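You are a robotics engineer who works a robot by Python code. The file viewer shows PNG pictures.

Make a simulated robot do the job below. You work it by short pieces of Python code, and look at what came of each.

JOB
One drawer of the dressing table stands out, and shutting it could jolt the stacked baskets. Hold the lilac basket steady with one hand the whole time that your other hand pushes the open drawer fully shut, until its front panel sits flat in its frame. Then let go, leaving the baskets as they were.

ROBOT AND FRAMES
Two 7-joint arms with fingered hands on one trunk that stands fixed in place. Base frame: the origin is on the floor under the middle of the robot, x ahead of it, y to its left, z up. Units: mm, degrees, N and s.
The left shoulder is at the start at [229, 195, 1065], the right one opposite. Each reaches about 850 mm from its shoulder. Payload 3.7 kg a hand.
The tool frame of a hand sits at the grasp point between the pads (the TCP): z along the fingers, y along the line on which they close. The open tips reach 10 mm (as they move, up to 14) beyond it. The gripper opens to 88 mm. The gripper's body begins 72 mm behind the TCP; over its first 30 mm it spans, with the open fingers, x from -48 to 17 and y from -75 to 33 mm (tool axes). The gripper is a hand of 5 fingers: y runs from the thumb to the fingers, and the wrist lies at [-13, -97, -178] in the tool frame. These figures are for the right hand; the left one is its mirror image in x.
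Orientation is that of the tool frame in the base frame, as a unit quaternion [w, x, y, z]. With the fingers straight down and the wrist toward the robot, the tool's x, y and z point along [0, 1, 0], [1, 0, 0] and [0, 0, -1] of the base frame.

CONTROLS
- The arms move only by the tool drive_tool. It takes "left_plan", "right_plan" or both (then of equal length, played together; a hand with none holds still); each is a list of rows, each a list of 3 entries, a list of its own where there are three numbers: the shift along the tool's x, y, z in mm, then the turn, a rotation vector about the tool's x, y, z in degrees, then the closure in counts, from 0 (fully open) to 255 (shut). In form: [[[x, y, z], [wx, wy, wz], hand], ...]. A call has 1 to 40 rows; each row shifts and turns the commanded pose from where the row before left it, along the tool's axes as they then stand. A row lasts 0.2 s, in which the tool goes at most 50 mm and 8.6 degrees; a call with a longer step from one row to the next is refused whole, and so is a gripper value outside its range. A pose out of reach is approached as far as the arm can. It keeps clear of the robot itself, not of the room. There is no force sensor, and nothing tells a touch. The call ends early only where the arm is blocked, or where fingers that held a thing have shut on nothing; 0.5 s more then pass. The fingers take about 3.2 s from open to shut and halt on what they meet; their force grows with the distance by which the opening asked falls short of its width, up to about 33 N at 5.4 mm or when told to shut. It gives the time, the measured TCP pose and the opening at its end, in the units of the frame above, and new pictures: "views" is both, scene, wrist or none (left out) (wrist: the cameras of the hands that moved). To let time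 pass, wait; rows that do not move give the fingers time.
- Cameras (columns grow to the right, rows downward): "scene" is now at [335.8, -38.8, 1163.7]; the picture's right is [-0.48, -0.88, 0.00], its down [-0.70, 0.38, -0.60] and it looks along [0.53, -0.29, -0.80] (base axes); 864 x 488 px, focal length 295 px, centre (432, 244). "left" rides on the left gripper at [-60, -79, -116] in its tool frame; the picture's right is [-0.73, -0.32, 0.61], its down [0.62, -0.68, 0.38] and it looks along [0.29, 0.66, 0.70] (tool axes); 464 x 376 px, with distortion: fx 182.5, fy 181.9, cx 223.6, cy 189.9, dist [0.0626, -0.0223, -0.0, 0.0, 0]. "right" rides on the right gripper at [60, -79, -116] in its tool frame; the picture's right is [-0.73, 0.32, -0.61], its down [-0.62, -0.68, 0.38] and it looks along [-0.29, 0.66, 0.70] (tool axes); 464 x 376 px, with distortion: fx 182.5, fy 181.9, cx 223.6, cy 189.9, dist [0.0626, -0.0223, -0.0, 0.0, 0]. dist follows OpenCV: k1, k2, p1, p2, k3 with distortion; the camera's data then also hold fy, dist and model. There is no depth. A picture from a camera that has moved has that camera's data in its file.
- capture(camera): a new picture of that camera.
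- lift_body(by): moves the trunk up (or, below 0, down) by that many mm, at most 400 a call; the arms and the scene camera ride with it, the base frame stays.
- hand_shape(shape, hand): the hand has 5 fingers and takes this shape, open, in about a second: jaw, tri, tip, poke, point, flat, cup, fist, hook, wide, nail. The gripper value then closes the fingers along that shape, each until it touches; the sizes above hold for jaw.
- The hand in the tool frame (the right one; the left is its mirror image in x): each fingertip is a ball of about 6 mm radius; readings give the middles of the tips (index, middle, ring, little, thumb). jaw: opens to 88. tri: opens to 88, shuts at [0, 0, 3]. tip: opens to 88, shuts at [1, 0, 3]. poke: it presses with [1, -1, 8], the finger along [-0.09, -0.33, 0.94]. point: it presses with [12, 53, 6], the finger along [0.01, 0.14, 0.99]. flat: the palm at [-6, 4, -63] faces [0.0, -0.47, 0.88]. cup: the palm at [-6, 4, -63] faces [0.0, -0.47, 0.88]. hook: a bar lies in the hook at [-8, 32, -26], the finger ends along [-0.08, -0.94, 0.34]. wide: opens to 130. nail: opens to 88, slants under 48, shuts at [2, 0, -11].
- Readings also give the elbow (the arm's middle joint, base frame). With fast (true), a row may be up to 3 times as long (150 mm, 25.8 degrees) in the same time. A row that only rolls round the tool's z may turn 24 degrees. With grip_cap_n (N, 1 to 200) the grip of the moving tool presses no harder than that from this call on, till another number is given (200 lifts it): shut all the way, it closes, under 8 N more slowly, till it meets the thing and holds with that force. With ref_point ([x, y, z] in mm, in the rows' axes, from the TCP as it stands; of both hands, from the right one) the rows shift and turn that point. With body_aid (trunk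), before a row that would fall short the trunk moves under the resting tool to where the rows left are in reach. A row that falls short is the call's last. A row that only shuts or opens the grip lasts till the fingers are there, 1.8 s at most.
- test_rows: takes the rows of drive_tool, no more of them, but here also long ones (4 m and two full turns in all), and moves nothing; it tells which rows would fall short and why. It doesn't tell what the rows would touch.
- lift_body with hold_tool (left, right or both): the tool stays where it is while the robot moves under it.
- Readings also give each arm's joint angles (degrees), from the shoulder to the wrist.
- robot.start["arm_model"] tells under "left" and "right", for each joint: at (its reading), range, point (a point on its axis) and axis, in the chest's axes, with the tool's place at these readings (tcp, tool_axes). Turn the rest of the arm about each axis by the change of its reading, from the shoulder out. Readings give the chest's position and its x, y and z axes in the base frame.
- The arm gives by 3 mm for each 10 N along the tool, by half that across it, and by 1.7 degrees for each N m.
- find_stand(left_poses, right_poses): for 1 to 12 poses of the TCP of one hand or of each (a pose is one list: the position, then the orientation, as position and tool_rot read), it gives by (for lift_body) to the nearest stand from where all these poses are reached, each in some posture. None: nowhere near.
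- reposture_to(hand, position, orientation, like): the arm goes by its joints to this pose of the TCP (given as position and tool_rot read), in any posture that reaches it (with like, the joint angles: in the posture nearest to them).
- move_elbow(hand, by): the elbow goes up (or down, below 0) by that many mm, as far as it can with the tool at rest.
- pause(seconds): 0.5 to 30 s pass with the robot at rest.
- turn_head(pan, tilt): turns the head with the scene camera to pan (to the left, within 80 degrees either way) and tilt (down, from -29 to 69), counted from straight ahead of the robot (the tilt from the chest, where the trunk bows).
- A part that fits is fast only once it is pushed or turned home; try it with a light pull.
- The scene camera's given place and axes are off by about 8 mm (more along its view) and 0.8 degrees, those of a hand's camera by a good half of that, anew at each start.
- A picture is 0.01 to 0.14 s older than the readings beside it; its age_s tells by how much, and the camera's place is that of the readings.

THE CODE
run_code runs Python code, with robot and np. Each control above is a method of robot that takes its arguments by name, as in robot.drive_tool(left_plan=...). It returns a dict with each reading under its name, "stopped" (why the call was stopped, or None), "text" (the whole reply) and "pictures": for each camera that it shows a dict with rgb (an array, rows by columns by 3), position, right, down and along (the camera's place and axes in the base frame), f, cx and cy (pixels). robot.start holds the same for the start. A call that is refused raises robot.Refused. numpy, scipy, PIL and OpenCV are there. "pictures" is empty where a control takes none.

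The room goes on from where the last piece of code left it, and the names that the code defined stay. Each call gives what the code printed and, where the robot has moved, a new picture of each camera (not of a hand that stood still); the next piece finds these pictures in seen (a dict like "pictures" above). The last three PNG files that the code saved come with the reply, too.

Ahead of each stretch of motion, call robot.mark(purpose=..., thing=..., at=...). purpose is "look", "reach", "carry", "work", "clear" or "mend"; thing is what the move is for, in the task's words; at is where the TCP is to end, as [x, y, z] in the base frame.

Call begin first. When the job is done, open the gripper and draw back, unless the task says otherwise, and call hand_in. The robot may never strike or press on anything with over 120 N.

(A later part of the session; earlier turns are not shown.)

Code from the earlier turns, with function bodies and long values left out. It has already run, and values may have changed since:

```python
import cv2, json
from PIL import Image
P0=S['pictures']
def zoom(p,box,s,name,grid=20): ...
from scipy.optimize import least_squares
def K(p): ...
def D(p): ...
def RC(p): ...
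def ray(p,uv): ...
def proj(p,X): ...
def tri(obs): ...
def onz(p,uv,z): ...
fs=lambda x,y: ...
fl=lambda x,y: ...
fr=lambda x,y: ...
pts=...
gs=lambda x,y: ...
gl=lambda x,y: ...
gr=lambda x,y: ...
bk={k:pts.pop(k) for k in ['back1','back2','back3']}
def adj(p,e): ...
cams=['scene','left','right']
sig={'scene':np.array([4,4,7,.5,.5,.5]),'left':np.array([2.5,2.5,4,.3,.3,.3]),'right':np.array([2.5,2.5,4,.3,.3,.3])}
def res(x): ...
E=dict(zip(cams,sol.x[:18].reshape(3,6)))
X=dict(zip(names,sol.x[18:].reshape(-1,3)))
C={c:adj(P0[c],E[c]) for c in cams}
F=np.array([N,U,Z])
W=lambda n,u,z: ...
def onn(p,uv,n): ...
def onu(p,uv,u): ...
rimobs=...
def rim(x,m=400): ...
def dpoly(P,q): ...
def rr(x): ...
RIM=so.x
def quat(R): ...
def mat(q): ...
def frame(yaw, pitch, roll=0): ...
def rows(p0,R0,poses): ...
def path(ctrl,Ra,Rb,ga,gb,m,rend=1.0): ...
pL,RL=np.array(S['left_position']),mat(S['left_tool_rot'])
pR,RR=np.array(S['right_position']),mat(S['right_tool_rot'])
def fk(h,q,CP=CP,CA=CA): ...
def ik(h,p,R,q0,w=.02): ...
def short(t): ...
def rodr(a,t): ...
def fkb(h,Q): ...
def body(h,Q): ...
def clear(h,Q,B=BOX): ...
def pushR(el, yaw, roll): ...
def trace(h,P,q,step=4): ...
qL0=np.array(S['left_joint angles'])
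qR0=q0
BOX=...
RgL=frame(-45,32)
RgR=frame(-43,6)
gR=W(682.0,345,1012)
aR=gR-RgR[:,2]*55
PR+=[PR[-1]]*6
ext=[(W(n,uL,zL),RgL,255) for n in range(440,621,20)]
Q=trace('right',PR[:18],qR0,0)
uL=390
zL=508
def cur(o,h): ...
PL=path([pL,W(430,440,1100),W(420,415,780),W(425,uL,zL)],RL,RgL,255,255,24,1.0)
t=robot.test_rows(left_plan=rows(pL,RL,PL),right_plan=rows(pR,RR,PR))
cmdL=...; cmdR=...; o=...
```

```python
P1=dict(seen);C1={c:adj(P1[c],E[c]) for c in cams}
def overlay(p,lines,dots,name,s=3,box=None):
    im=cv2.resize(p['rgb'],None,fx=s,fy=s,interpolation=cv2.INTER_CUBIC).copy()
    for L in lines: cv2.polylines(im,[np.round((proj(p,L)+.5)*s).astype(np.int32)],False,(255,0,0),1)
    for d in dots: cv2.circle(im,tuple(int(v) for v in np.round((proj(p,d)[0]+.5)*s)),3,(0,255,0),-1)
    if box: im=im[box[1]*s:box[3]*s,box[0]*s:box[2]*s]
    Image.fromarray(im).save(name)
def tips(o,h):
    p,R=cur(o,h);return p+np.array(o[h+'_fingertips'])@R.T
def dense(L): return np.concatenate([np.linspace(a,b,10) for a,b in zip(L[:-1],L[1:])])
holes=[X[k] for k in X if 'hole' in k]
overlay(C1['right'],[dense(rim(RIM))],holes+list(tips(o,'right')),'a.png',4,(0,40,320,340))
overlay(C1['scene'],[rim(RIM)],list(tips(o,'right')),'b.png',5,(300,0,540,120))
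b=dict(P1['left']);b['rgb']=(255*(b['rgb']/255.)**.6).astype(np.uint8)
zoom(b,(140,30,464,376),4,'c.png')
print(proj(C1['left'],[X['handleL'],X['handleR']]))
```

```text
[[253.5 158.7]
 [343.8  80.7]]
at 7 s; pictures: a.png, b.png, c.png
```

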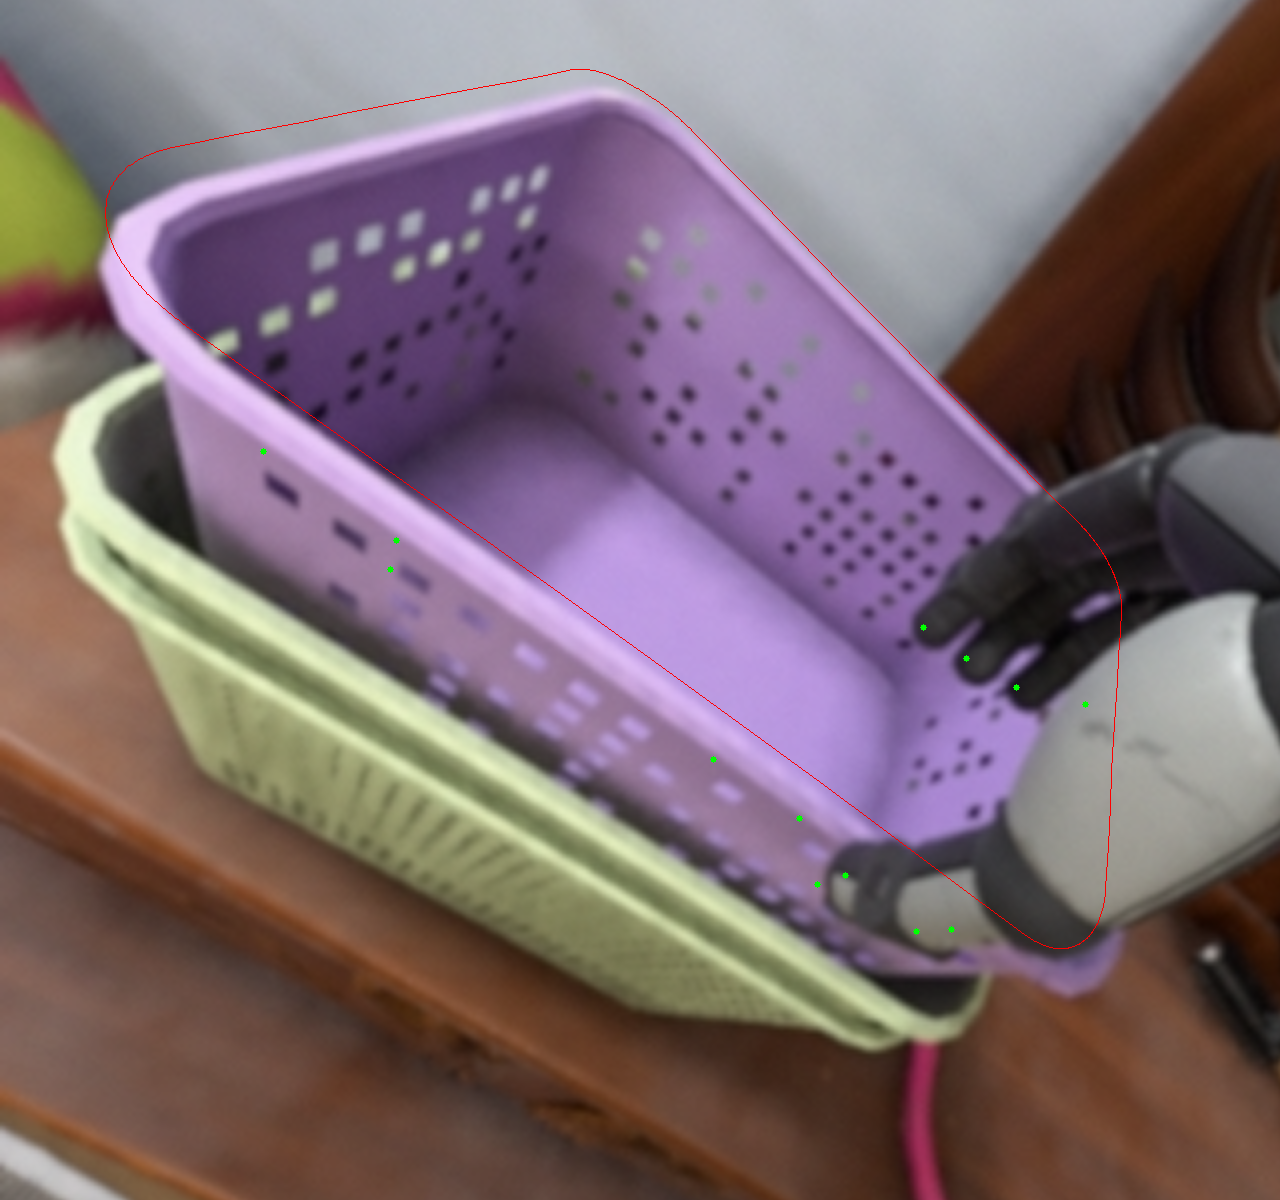

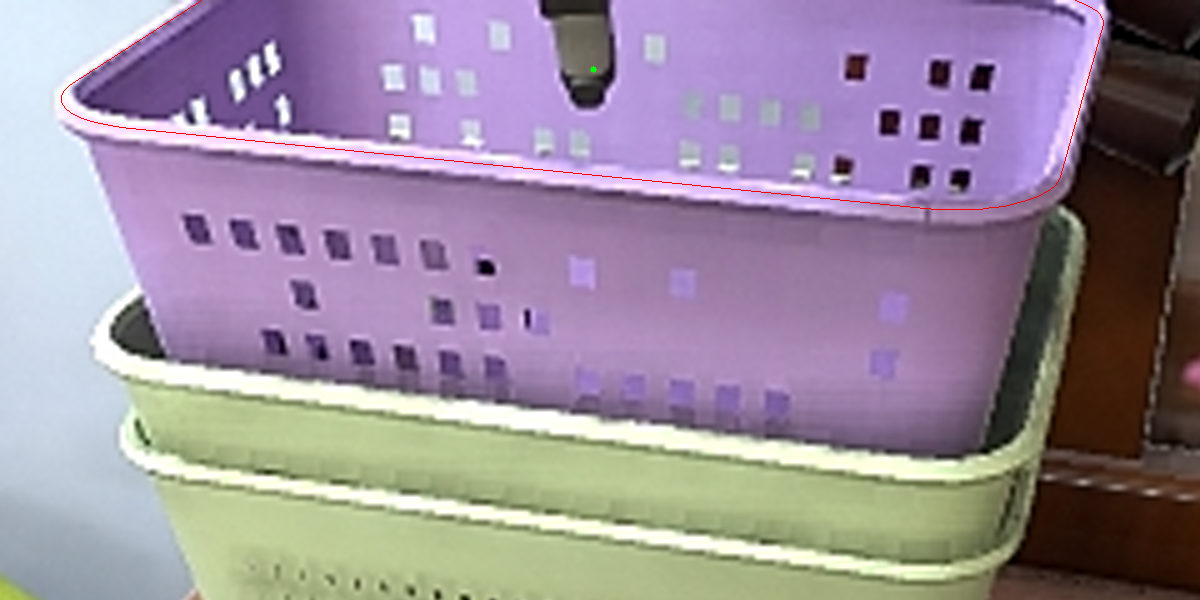

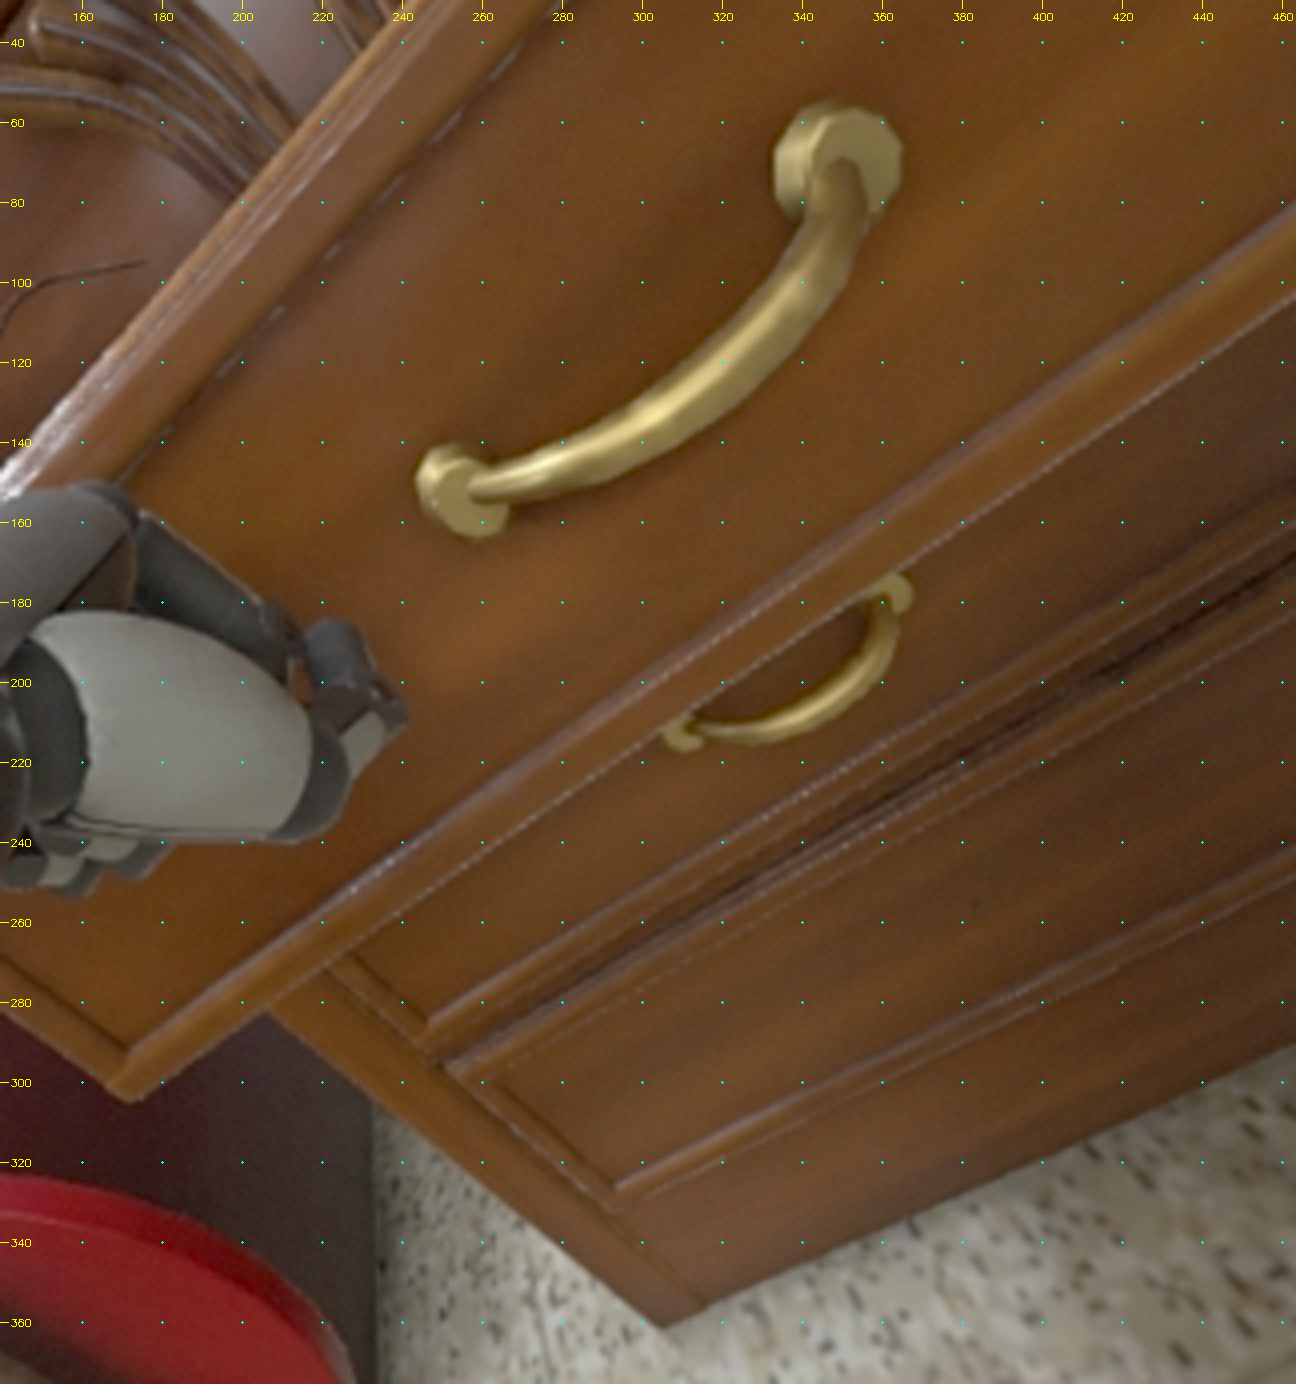

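```python
hr=lambda x,y:(x/4-.5,40+y/4-.5)
hl=lambda x,y:(140+x/4-.5,30+y/4-.5)
hs=lambda x,y:(300+x/5-.5,y/5-.5)
for k in['back2','back3']:
    x,_=tri([(C[c],uv) for c,uv in bk[k].items()]);print((proj(C1['right'],x)[0]+.5-[0,40])*4)
V={'scene':P0['scene'],'left':P0['left'],'right':P0['right'],'scene1':P1['scene'],'left1':P1['left'],'right1':P1['right']}
for k,a in {'hole4':(281,490),'hole6':(413,578),'hole5':(727,792),'hole8':(406,605)}.items(): pts[k]['right1']=hr(*a)
pts['hole9']=dict(scene=gs(521,305),left=gl(414,400),right1=hr(582,692))
pts['hole10']=dict(right=gr(540,182),right1=hr(540,178),left=gl(175,265),scene=gs(327,69))
pts['hole11']=dict(right=gr(334,38),right1=hr(324,256))
pts['handleL']['left1']=hl(466,492);pts['handleR']['left1']=hl(845,160)
pts['topL']['left1']=(51,140)
pts['ycombL']['right1']=(59,345)
pts['plowL']=dict(scene=(290+322/8-.5,220+826/8-.5),left1=hl(133,1103),left=fl(287,922))
names=list(pts);cn=lambda v:v.rstrip('0123456789')
X0=np.array([tri([(V[c],uv) for c,uv in pts[k].items()])[0] for k in names])
T1=tips(o,'right')
fixed=[('scene1',T1[4],hs(587,88),.6),('right1',T1[0],hr(930,630),1.5),('right1',T1[1],hr(974,664),1.5),('right1',T1[2],hr(1026,692),1.5)]
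def res(x,show=False):
    E=dict(zip(cams,x[:18].reshape(3,6)));X=dict(zip(names,x[36:].reshape(-1,3)))
    e1=dict(zip(['left1','right1','scene1'],x[18:36].reshape(3,6)))
    C={v:adj(V[v],E[cn(v)]+e1.get(v,0)) for v in V}
    o=[E[c]/sig[c] for c in cams]+[e/np.array([.5,.5,.5,.1,.1,.1]) for e in e1.values()]
    for k in names:
        rr_=[(proj(C[c],X[k])[0]-uv) for c,uv in pts[k].items()]
        o+=[a/(.4 if 'hole' in k else 1.) for a in rr_]
        if show: print(k,F@X[k],np.ravel(rr_))
    for v,x_,uv,s_ in fixed:
        o.append((proj(C[v],x_)[0]-uv)/s_)
        if show: print(v,o[-1]*s_)
    o.append(np.array([X['drawerL'][2]-X['drawerR'][2],X['ledgeL'][2]-X['ledgeR'][2],X['ycombL'][2]-X['ycombR'][2],X['handleL'][2]-X['handleR'][2]])/2)
    return (E,X,C) if show else np.concatenate(o)
sol=least_squares(res,np.r_[np.zeros(36),X0.ravel()],loss='soft_l1',max_nfev=60)
E,X,C=res(sol.x,True);print(E,sol.cost)
rimobs['right1']=[hr(*a) for a in [(220,380),(450,540),(700,718),(128,265),(300,165),(500,117),(620,98),(800,255),(950,405),(1080,978)]]
def rr(x):
    R=dense(rim(x));return np.concatenate([[dpoly(pp,np.array(q)) for q in rimobs[c]] for c in rimobs for pp in [proj(C[c],R)+1e-6*np.arange(len(R))[:,None]]])
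so=least_squares(rr,RIM);print(so.x,so.fun);RIM=so.x
```

```text
[687.7 211.9]
[745.8 269.5]
drawerL [463.6 544.  608.8] [-0.   0.4  0.7  0.3  0.7 -1. ]
drawerR [466.   29.5 608.9] [-0.1 -0.1 -0.   0.1]
ledgeL [576.9 601.8 635.2] [-0.   0.1  0.3  1.5  0.9 -0.5]
ledgeR [580.4 -27.3 635.1] [-0.3 -0.5 -0.3  0.5]
topL [659.4 622.6 779.2] [ 0.6  0.4  0.2  0.   1.6 -0.2 -0.9  0.4]
pink [679.5  77.  789.1] [-0.1 -0.2 -0.1  0.2]
ycombL [576.3 324.5 464.1] [-0.3  0.5 -0.3  0.7 -1.8 -0.2  2.  -0.8]
ycombR [569.6 175.2 463.7] [ 0.3 -0.5  0.1 -0.1 -0.7 -0.3]
wcombR [560.1 379.2 459.9] [-0.1 -0.4 -0.1  0.1 -0.2  0.4]
handleL [468.2 333.6 528.8] [ 0.5  0.3  0.1 -0.1 -0.2  0.1]
handleR [467.7 238.1 528.8] [ 0.5  0.6  0.6  0.4 -0.4  0.1]
handleM [438.6 283.2 526.6] [-0.8 -0.6  0.2 -0.3 -0.4  1.3]
apronR [658.5 -24.  642.6] [ 0.2  0.2  0.1 -0.3]
hole1 [ 676.   273.6 1011. ] [ 0.1  0.1 -0.  -0.   0.  -0.1]
hole2 [677.1 274.9 996.8] [-0.1 -0.1  0.   0.  -0.   0.1]
hole3 [ 674.1  329.6 1011. ] [-0.1 -0.1  0.   0.  -0.   0.1]
hole4 [ 667.6  467.5 1011.9] [ 0.1 -0.3 -0.1  0.  -0.2  0.3 -0.1 -0. ]
hole5 [ 672.8  357.4 1010.9] [-0.1 -0.   0.   0.1 -0.1  0.   0.2 -0. ]
hole6 [ 669.2  440.3 1011.2] [ 0.2  0.   0.1 -0.  -0.  -0.1 -0.1 -0. ]
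hole7 [678.  303.5 982.6] [-0.   0.2 -0.  -0.2 -0.  -0.1]
hole8 [671.  439.9 996.7] [ 0.3  0.1 -0.   0.   0.2 -0.2 -0.1 -0. ]
hole9 [ 671.2  399.1 1010.9] [-0.3  0.1 -0.1 -0.   0.3  0. ]
hole10 [ 805.3  512.8 1011.1] [ 0.   0.  -0.1  0.   0.2 -0.3 -0.1  0. ]
hole11 [ 722.1  508.8 1011.1] [-0.1  0.   0.  -0. ]
plowL [461.4 545.  447.6] [-0.7  0.4  0.4 -0.5 -2.1  0.6]
scene1 [ 0.2 -0.5]
right1 [0.2 0.9]
right1 [-0.3  0. ]
right1 [-1. -0.]
{'scene': array([ 1.4, -3.6, -8.7, -0.4, -0.6, -0.8]), 'left': array([-2.8,  0.7, -7.3,  0.1,  0.2,  0. ]), 'right': array([-4.3,  0.8, -2.2,  0. , -0.5, -0.1])} 24.29928172753523
[ 763.1  378.8 1034.1   93.6  136.3   29.7    2.3] [-0.1 -0.1  0.1  0.3  0.4  0.3  0.4  0.4  0.5 -0.   0.1  1.1 -0.1  0.4
  0.6  0.5 -0.3  0.  -0.2 -0.4 -0.4  0.2 -0.9 -0.6 -0.1 -0.3  0.2  0.7
 -0.4 -0.9 -0.5 -0.4  0.7  0.8  0.2 -0.3  0.7  0.1 -0.2  0.   0.1 -0.3
 -0.2  0.5 -0.3 -0.1 -0.5]
at 7 s; pictures: none, as the robot has not moved
```

```python
cl=C['left1']
print('cam',F@cl['position'])
print('lower handle',onu(cl,hl(686,733),(F@X['handleL'])[1]),onu(cl,hl(886,594),(F@X['handleR'])[1]))
for n in [580,590,595,600,610]:
    a,b=onn(cl,hl(684,733),n),onn(cl,hl(890,594),n)
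    print(n,a,b,(a-b)[1].round(1),'corners',onn(cl,hl(437,1055),n),onn(cl,hl(622,1210),n),'foot',onn(cl,hl(665,1328),n),onn(cl,hl(1290,1046),n))
gR=W(673.2,345,1017);RgR=frame(-42.7,6)
robot.mark(purpose='reach',thing='lilac basket',at=gR.tolist())
P=path([cmdR[0],W(671,345,1045),gR],cmdR[1],RgR,120,160,6)
o=robot.drive_tool(right_plan=rows(cmdR[0],cmdR[1],P));cmdR=P[-1];print(o['text']);print(F@cur(o,'right')[0],tips(o,'right')@F.T)
```

```text
cam [288.8 329.2 568.6]
lower handle [577.  333.6 359.9] [593.5 238.1 350.6]
580 [580.  334.3 358.3] [580.  241.1 359.2] 93.2 corners [580.  541.6 280.3] [580.  538.5 120.1] foot [580.  583.1  13.7] [580.  217.1  19.6]
590 [590.  334.4 351.1] [590.  238.1 352. ] 96.4 corners [590.  548.9 270.4] [590.  545.7 104.7] foot [590.  591.8  -5.3] [590.  213.2   0.8]
595 [595.  334.5 347.4] [595.  236.5 348.5] 98.0 corners [595.  552.5 265.4] [595.  549.3  97. ] foot [595.  596.1 -14.9] [595.  211.3  -8.6]
600 [600.  334.6 343.8] [600.  235.  344.9] 99.6 corners [600.  556.2 260.5] [600.  552.9  89.3] foot [600.  600.5 -24.4] [600.  209.4 -18.1]
610 [610.  334.8 336.6] [610.  232.  337.7] 102.8 corners [610.  563.5 250.6] [610.  560.1  73.9] foot [610.  609.2 -43.5] [610.  205.5 -36.9]
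t: 8.5
left_position: [575.3, -26.5, 509.3]
left_tool_rot: [0.256, 0.889, 0.366, 0.104]
left_finger_gap: 0.0
left_shape: fist
left_fingertips: [[-4.1, -3.5, -49.3], [8.3, -6.1, -47.3], [21.2, -8.5, -52.5], [31.0, -8.8, -56.3], [-16.8, 14.6, -16.0]]
left_joint angles: [77.5, 27.9, -110.5, 82.9, -70.1, -37.8, 128.8]
left_elbow: [417.4, 322.3, 822.0]
right_position: [718.5, -232.7, 1016.0]
right_tool_rot: [0.05, 0.915, 0.4, 0.02]
right_finger_gap: 32.8
right_shape: jaw
right_fingertips: [[4.5, 22.0, 2.9], [-9.1, 22.2, 3.6], [-22.9, 22.6, -0.6], [-35.7, 24.8, -10.1], [0.3, -23.0, 1.7]]
right_joint angles: [-5.9, 140.2, 50.8, 110.2, -102.0, 83.5, -74.9]
right_elbow: [431.0, -391.5, 1249.4]
right joints allow a turn about the tool's z of: [40.0, -70.0]
trunk travel left (down, up): [-94.0, 322.0]
chest position: [213.2, 0.3, 1077.5]
chest axes: [[0.7925, 0.0, -0.6099], [0.0, 1.0, 0.0], [0.6099, 0.0, 0.7925]]
head pan, tilt: [-28.8, 52.8]
[ 672.7  343.4 1016. ] [[ 694.7  348.7 1015.5]
 [ 695.5  335.1 1014.8]
 [ 695.9  321.4 1019.1]
 [ 697.6  308.6 1028.8]
 [ 650.   342.8 1011.8]]
at 9 s; pictures: scene, right
```

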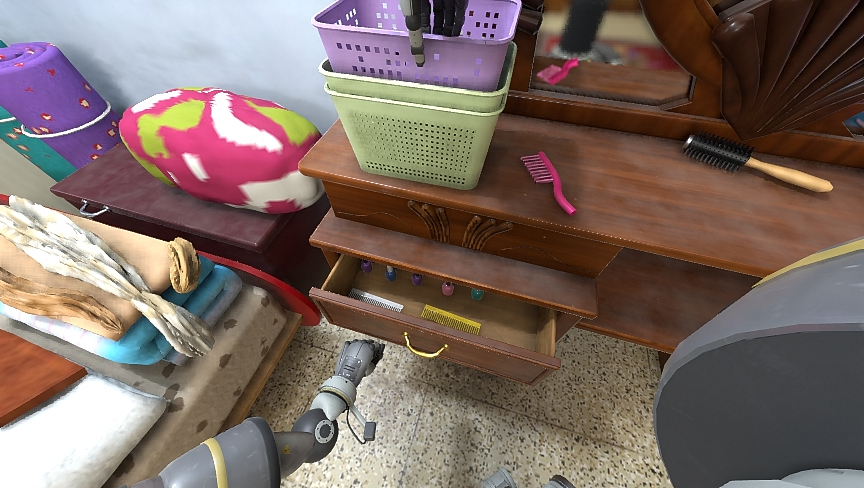

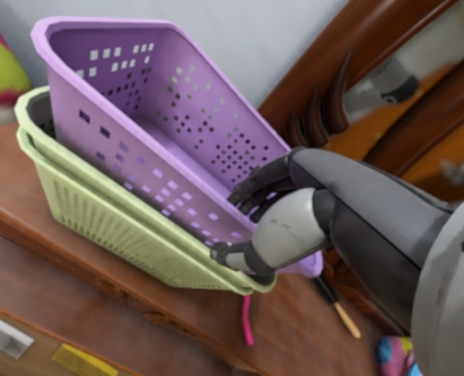

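```python
P2=dict(seen);C2={c:adj(P2[c],E[c]) for c in P2}
holes=[X[k] for k in X if 'hole' in k]
overlay(C2['right'],[dense(rim(RIM))],holes+list(tips(o,'right')),'a.png',4,(0,0,340,320))
overlay(C2['scene'],[rim(RIM)],list(tips(o,'right')),'b.png',5,(300,0,540,120))
```

```text
at 9 s; pictures: a.png, b.png
```

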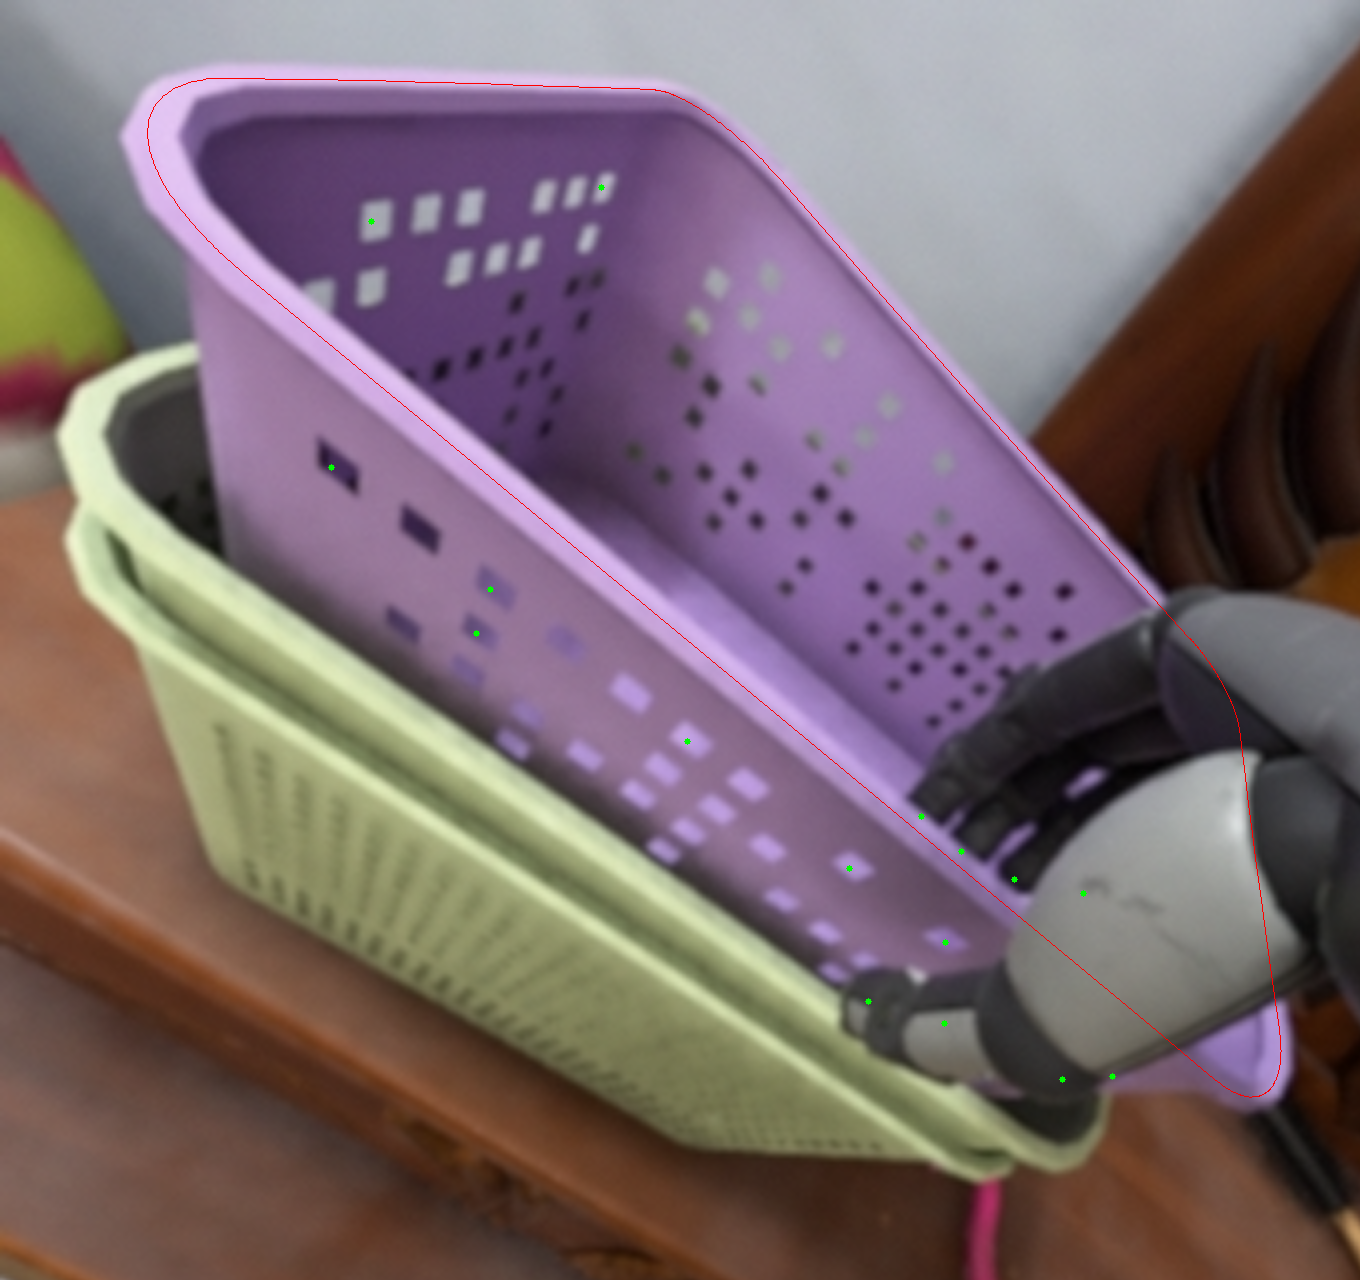

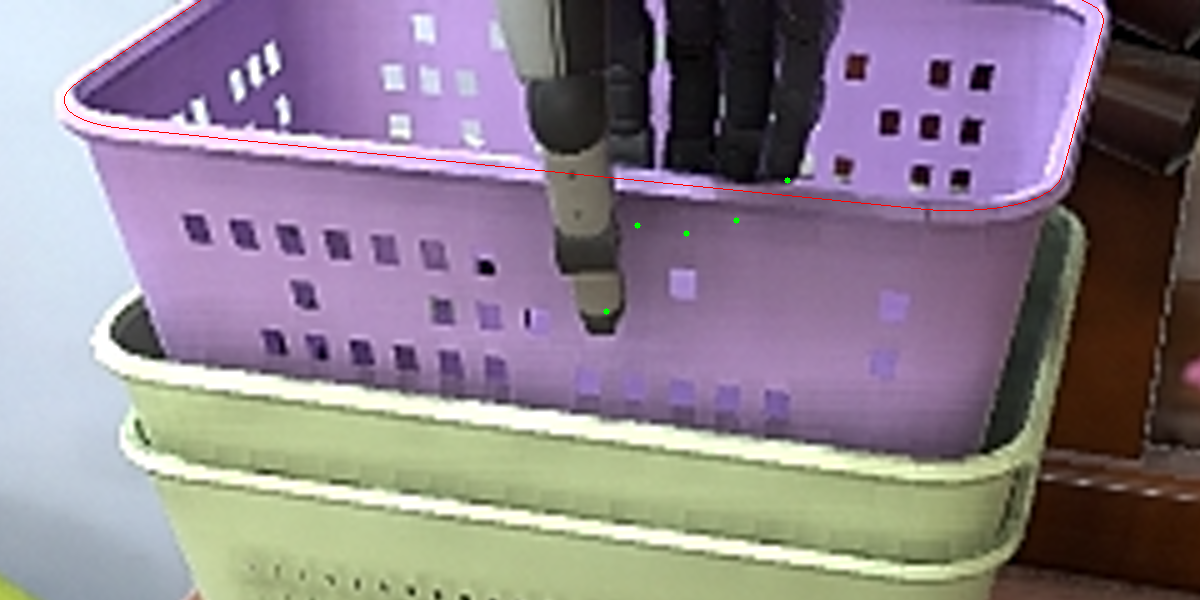

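```python
robot.mark(purpose='work',thing='lilac basket',at=gR.tolist())
o=robot.drive_tool(right_plan=[[[0,0,0],[0,0,0],255]],grip_cap_n=6);cmdR=(cmdR[0],cmdR[1],255);print(o['text']);print(F@cur(o,'right')[0],tips(o,'right')@F.T)
def grab(c): return adj(robot.capture(camera=c)['pictures'][c],E[c])
overlay(grab('right'),[dense(rim(RIM))],holes+list(tips(o,'right')),'a.png',4,(0,0,340,320))
overlay(grab('scene'),[rim(RIM)],list(tips(o,'right')),'b.png',5,(300,0,540,120))
```

```text
t: 10.6
left_position: [575.3, -26.5, 509.3]
left_tool_rot: [0.256, 0.889, 0.366, 0.104]
left_finger_gap: 0.0
left_shape: fist
left_fingertips: [[-4.1, -3.5, -49.3], [8.3, -6.1, -47.3], [21.2, -8.5, -52.5], [31.0, -8.8, -56.3], [-16.8, 14.6, -16.0]]
left_joint angles: [77.5, 27.9, -110.5, 82.9, -70.1, -37.8, 128.8]
left_elbow: [417.4, 322.3, 822.0]
right_position: [718.6, -232.8, 1016.2]
right_tool_rot: [0.048, 0.914, 0.402, 0.019]
right_finger_gap: 0.0
right_shape: jaw
right_fingertips: [[4.3, 2.7, 2.8], [-8.9, 2.4, 3.2], [-24.5, 1.9, 0.7], [-35.8, 1.2, -10.0], [-0.6, -10.1, 1.1]]
right_joint angles: [-5.8, 140.1, 50.8, 110.2, -102.0, 83.4, -75.1]
right_elbow: [426.6, -388.1, 1246.5]
right joints allow a turn about the tool's z of: [40.0, -70.0]
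trunk travel left (down, up): [-94.0, 322.0]
chest position: [213.2, 0.3, 1077.5]
chest axes: [[0.7924, 0.0, -0.61], [0.0, 1.0, 0.0], [0.61, 0.0, 0.7924]]
head pan, tilt: [-28.8, 52.8]
[ 672.8  343.4 1016.2] [[ 675.6  347.8 1013.7]
 [ 675.9  334.6 1013.3]
 [ 675.8  319.  1015.8]
 [ 674.5  307.6 1026.4]
 [ 662.9  342.3 1014.1]]
at 11 s; pictures: scene, right, a.png, b.png
```

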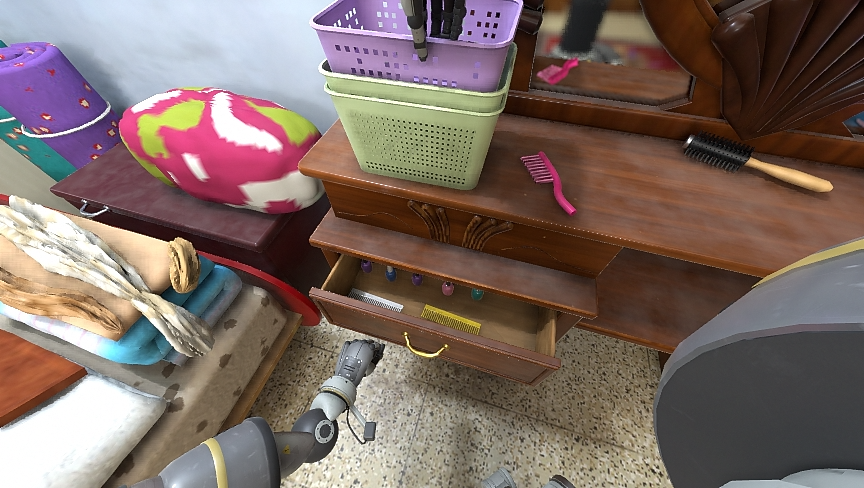

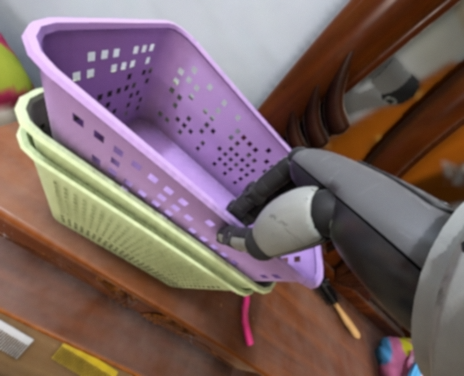

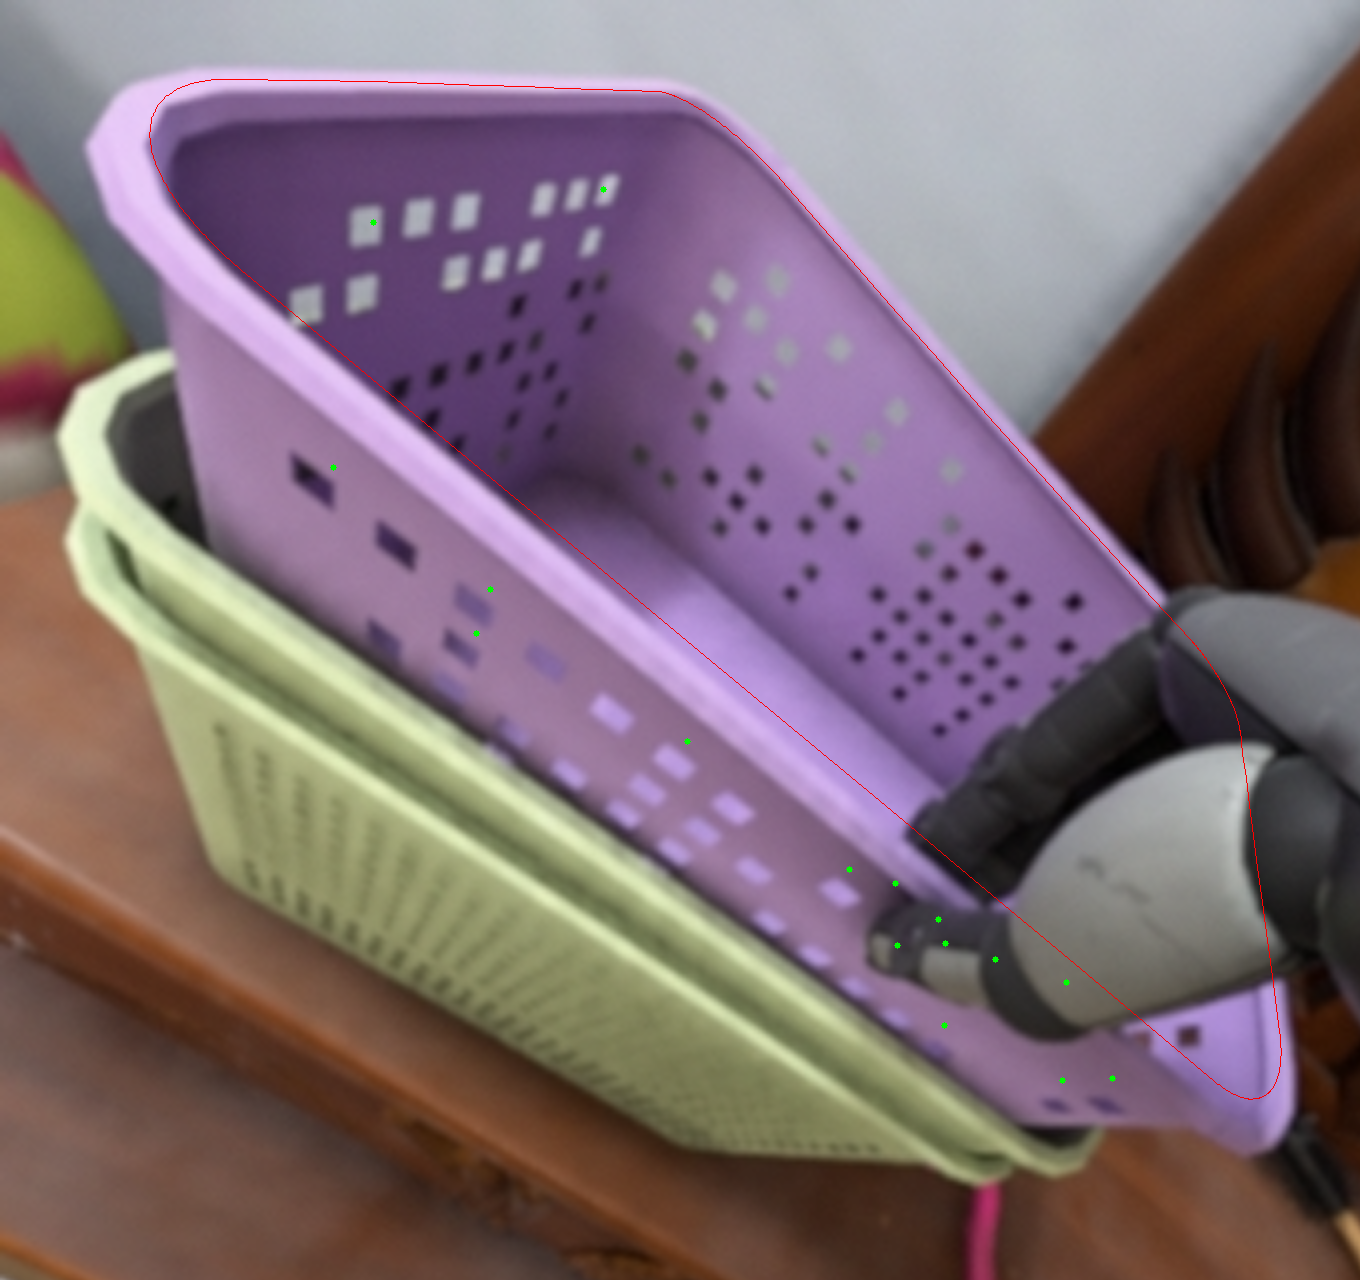

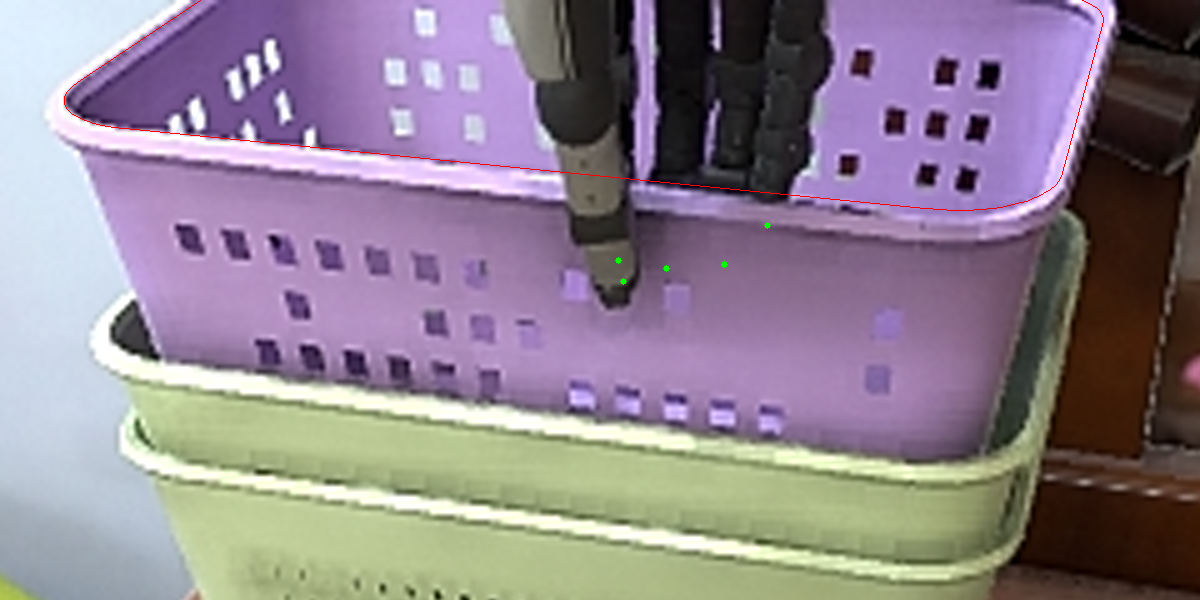

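```python
HOLD=grab('scene')
steps=[3,6,8,7,5,4,4,4,4,5,6,8,9,9,9,9,9,9,8,7,6,4,2]
ns=425+np.cumsum(steps);print(ns)
P=[(W(n,uL,zL),RgL,255) for n in ns]
t=robot.test_rows(left_plan=rows(cmdL[0],cmdL[1],P+[(W(600,uL,zL),RgL,255)]));print(short(t))
if t['text'].startswith('every row'):
    robot.mark(purpose='work',thing='open drawer',at=P[-1][0].tolist())
    o=robot.drive_tool(left_plan=rows(cmdL[0],cmdL[1],P));cmdL=P[-1];print(o['text'])
    print(F@cur(o,'left')[0],F@cur(o,'right')[0])
    cl=grab('left');b=dict(cl);b['rgb']=(255*(b['rgb']/255.)**.6).astype(np.uint8);zoom(b,(100,0,464,376),4,'c.png')
```

```text
[428 434 442 449 454 458 462 466 470 475 481 489 498 507 516 525 534 543
 551 558 564 568 570]
every row is in reach
t: 15.7
left_position: [678.4, -128.1, 507.8]
left_tool_rot: [0.256, 0.889, 0.366, 0.104]
left_finger_gap: 0.0
left_shape: fist
left_fingertips: [[-4.1, -3.5, -49.3], [8.3, -6.1, -47.3], [21.2, -8.5, -52.5], [31.0, -8.8, -56.3], [-16.8, 14.6, -16.0]]
left_joint angles: [81.6, 6.3, -107.3, 54.1, -72.0, -27.1, 140.9]
left_elbow: [455.9, 202.2, 819.4]
right_position: [718.5, -232.8, 1016.4]
right_tool_rot: [0.049, 0.914, 0.402, 0.021]
right_finger_gap: 0.0
right_shape: jaw
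right_fingertips: [[4.3, 2.7, 2.8], [-8.9, 2.0, 4.1], [-23.3, 1.1, 1.0], [-35.8, 1.2, -10.0], [-0.5, -9.7, 3.5]]
right_joint angles: [-5.8, 140.1, 50.8, 110.2, -102.0, 83.4, -75.0]
right_elbow: [426.6, -388.1, 1246.5]
left joints allow a turn about the tool's z of: [40.0, -160.0]
trunk travel left (down, up): [-94.0, 322.0]
chest position: [213.2, 0.3, 1077.5]
chest axes: [[0.7925, 0.0, -0.6099], [0.0, 1.0, 0.0], [0.6099, 0.0, 0.7925]]
head pan, tilt: [-28.8, 52.8]
[570.4 389.  507.8] [ 672.7  343.3 1016.4]
at 16 s; pictures: scene, left, c.png
```

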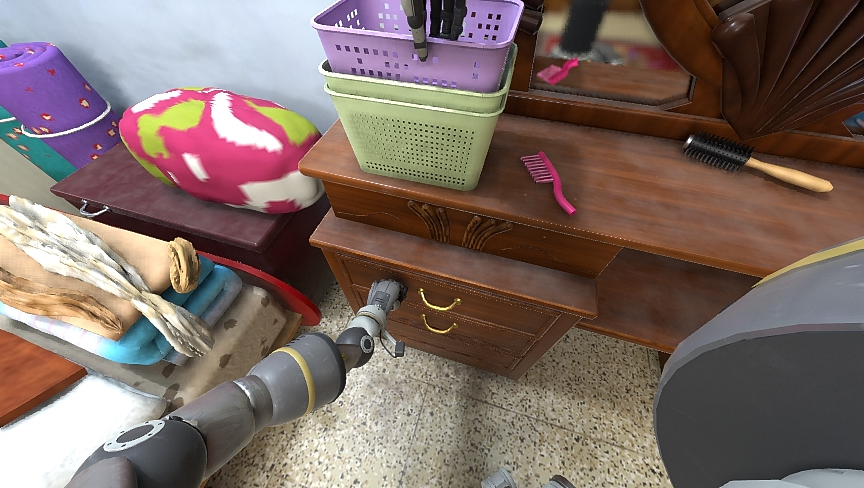

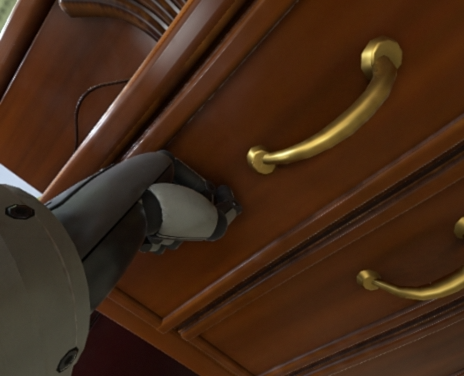

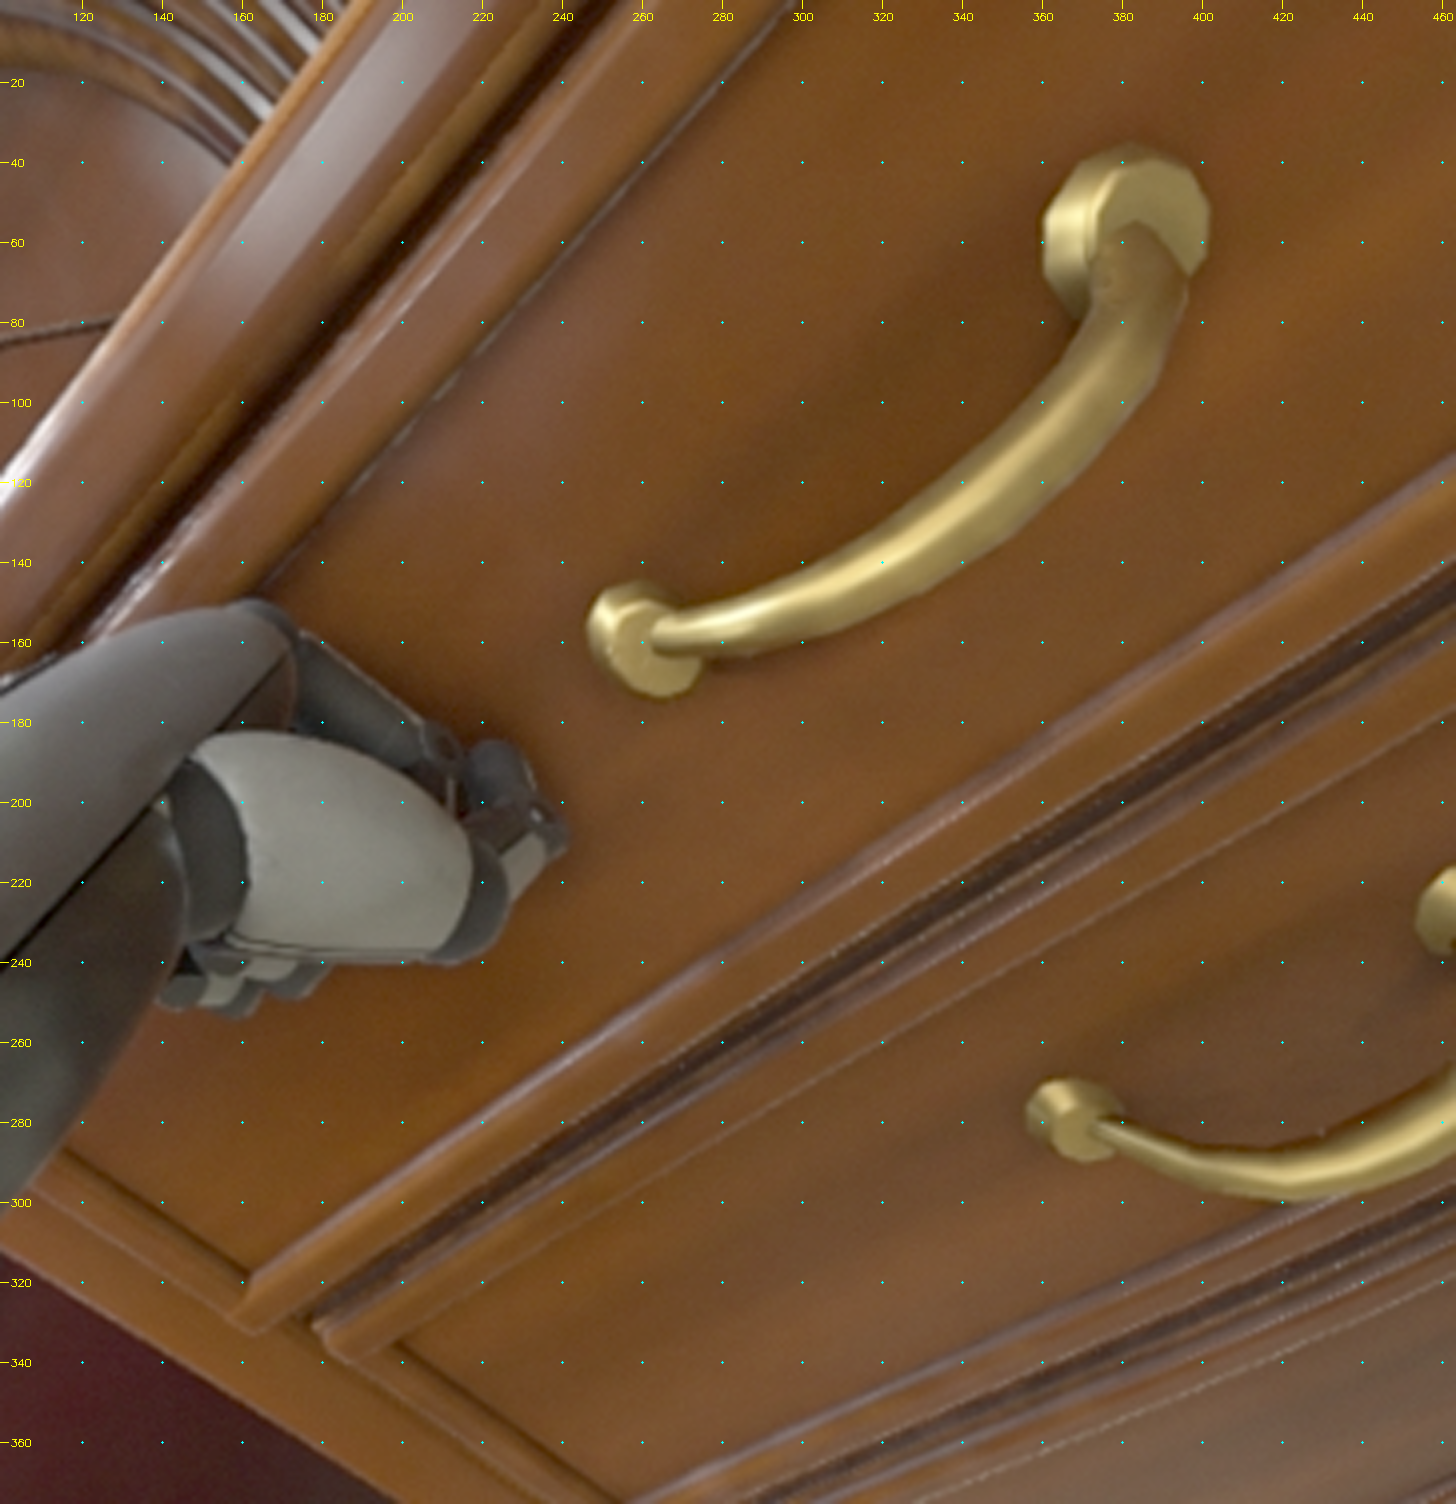

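```python
kl=lambda x,y:(100+x/4-.5,y/4-.5)
for a in [(40,1198),(250,1332),(350,1363),(560,1495)]: print(onu(cl,kl(*a),544))
print('rosettes',F@onz(cl,kl(653,648),528.8),F@onz(cl,kl(1153,222),528.8))
print('lower',F@tri([(cl,kl(1083,1133)),(C['left1'],hl(684,736))])[0])
sc=grab('scene');zoom(sc,(300,230,620,390),4,'a.png')
overlay(sc,[rim(RIM)],list(tips(o,'right')),'b.png',5,(300,0,540,120))
```

```text
[570.9 544.  522.8]
[571.6 544.  451.1]
[579.8 544.  414.4]
[583.5 544.  316.7]
rosettes [572.9 333.4 528.8] [574.6 239.  528.8]
lower [584.3 334.6 353.9]
at 16 s; pictures: a.png, b.png
```

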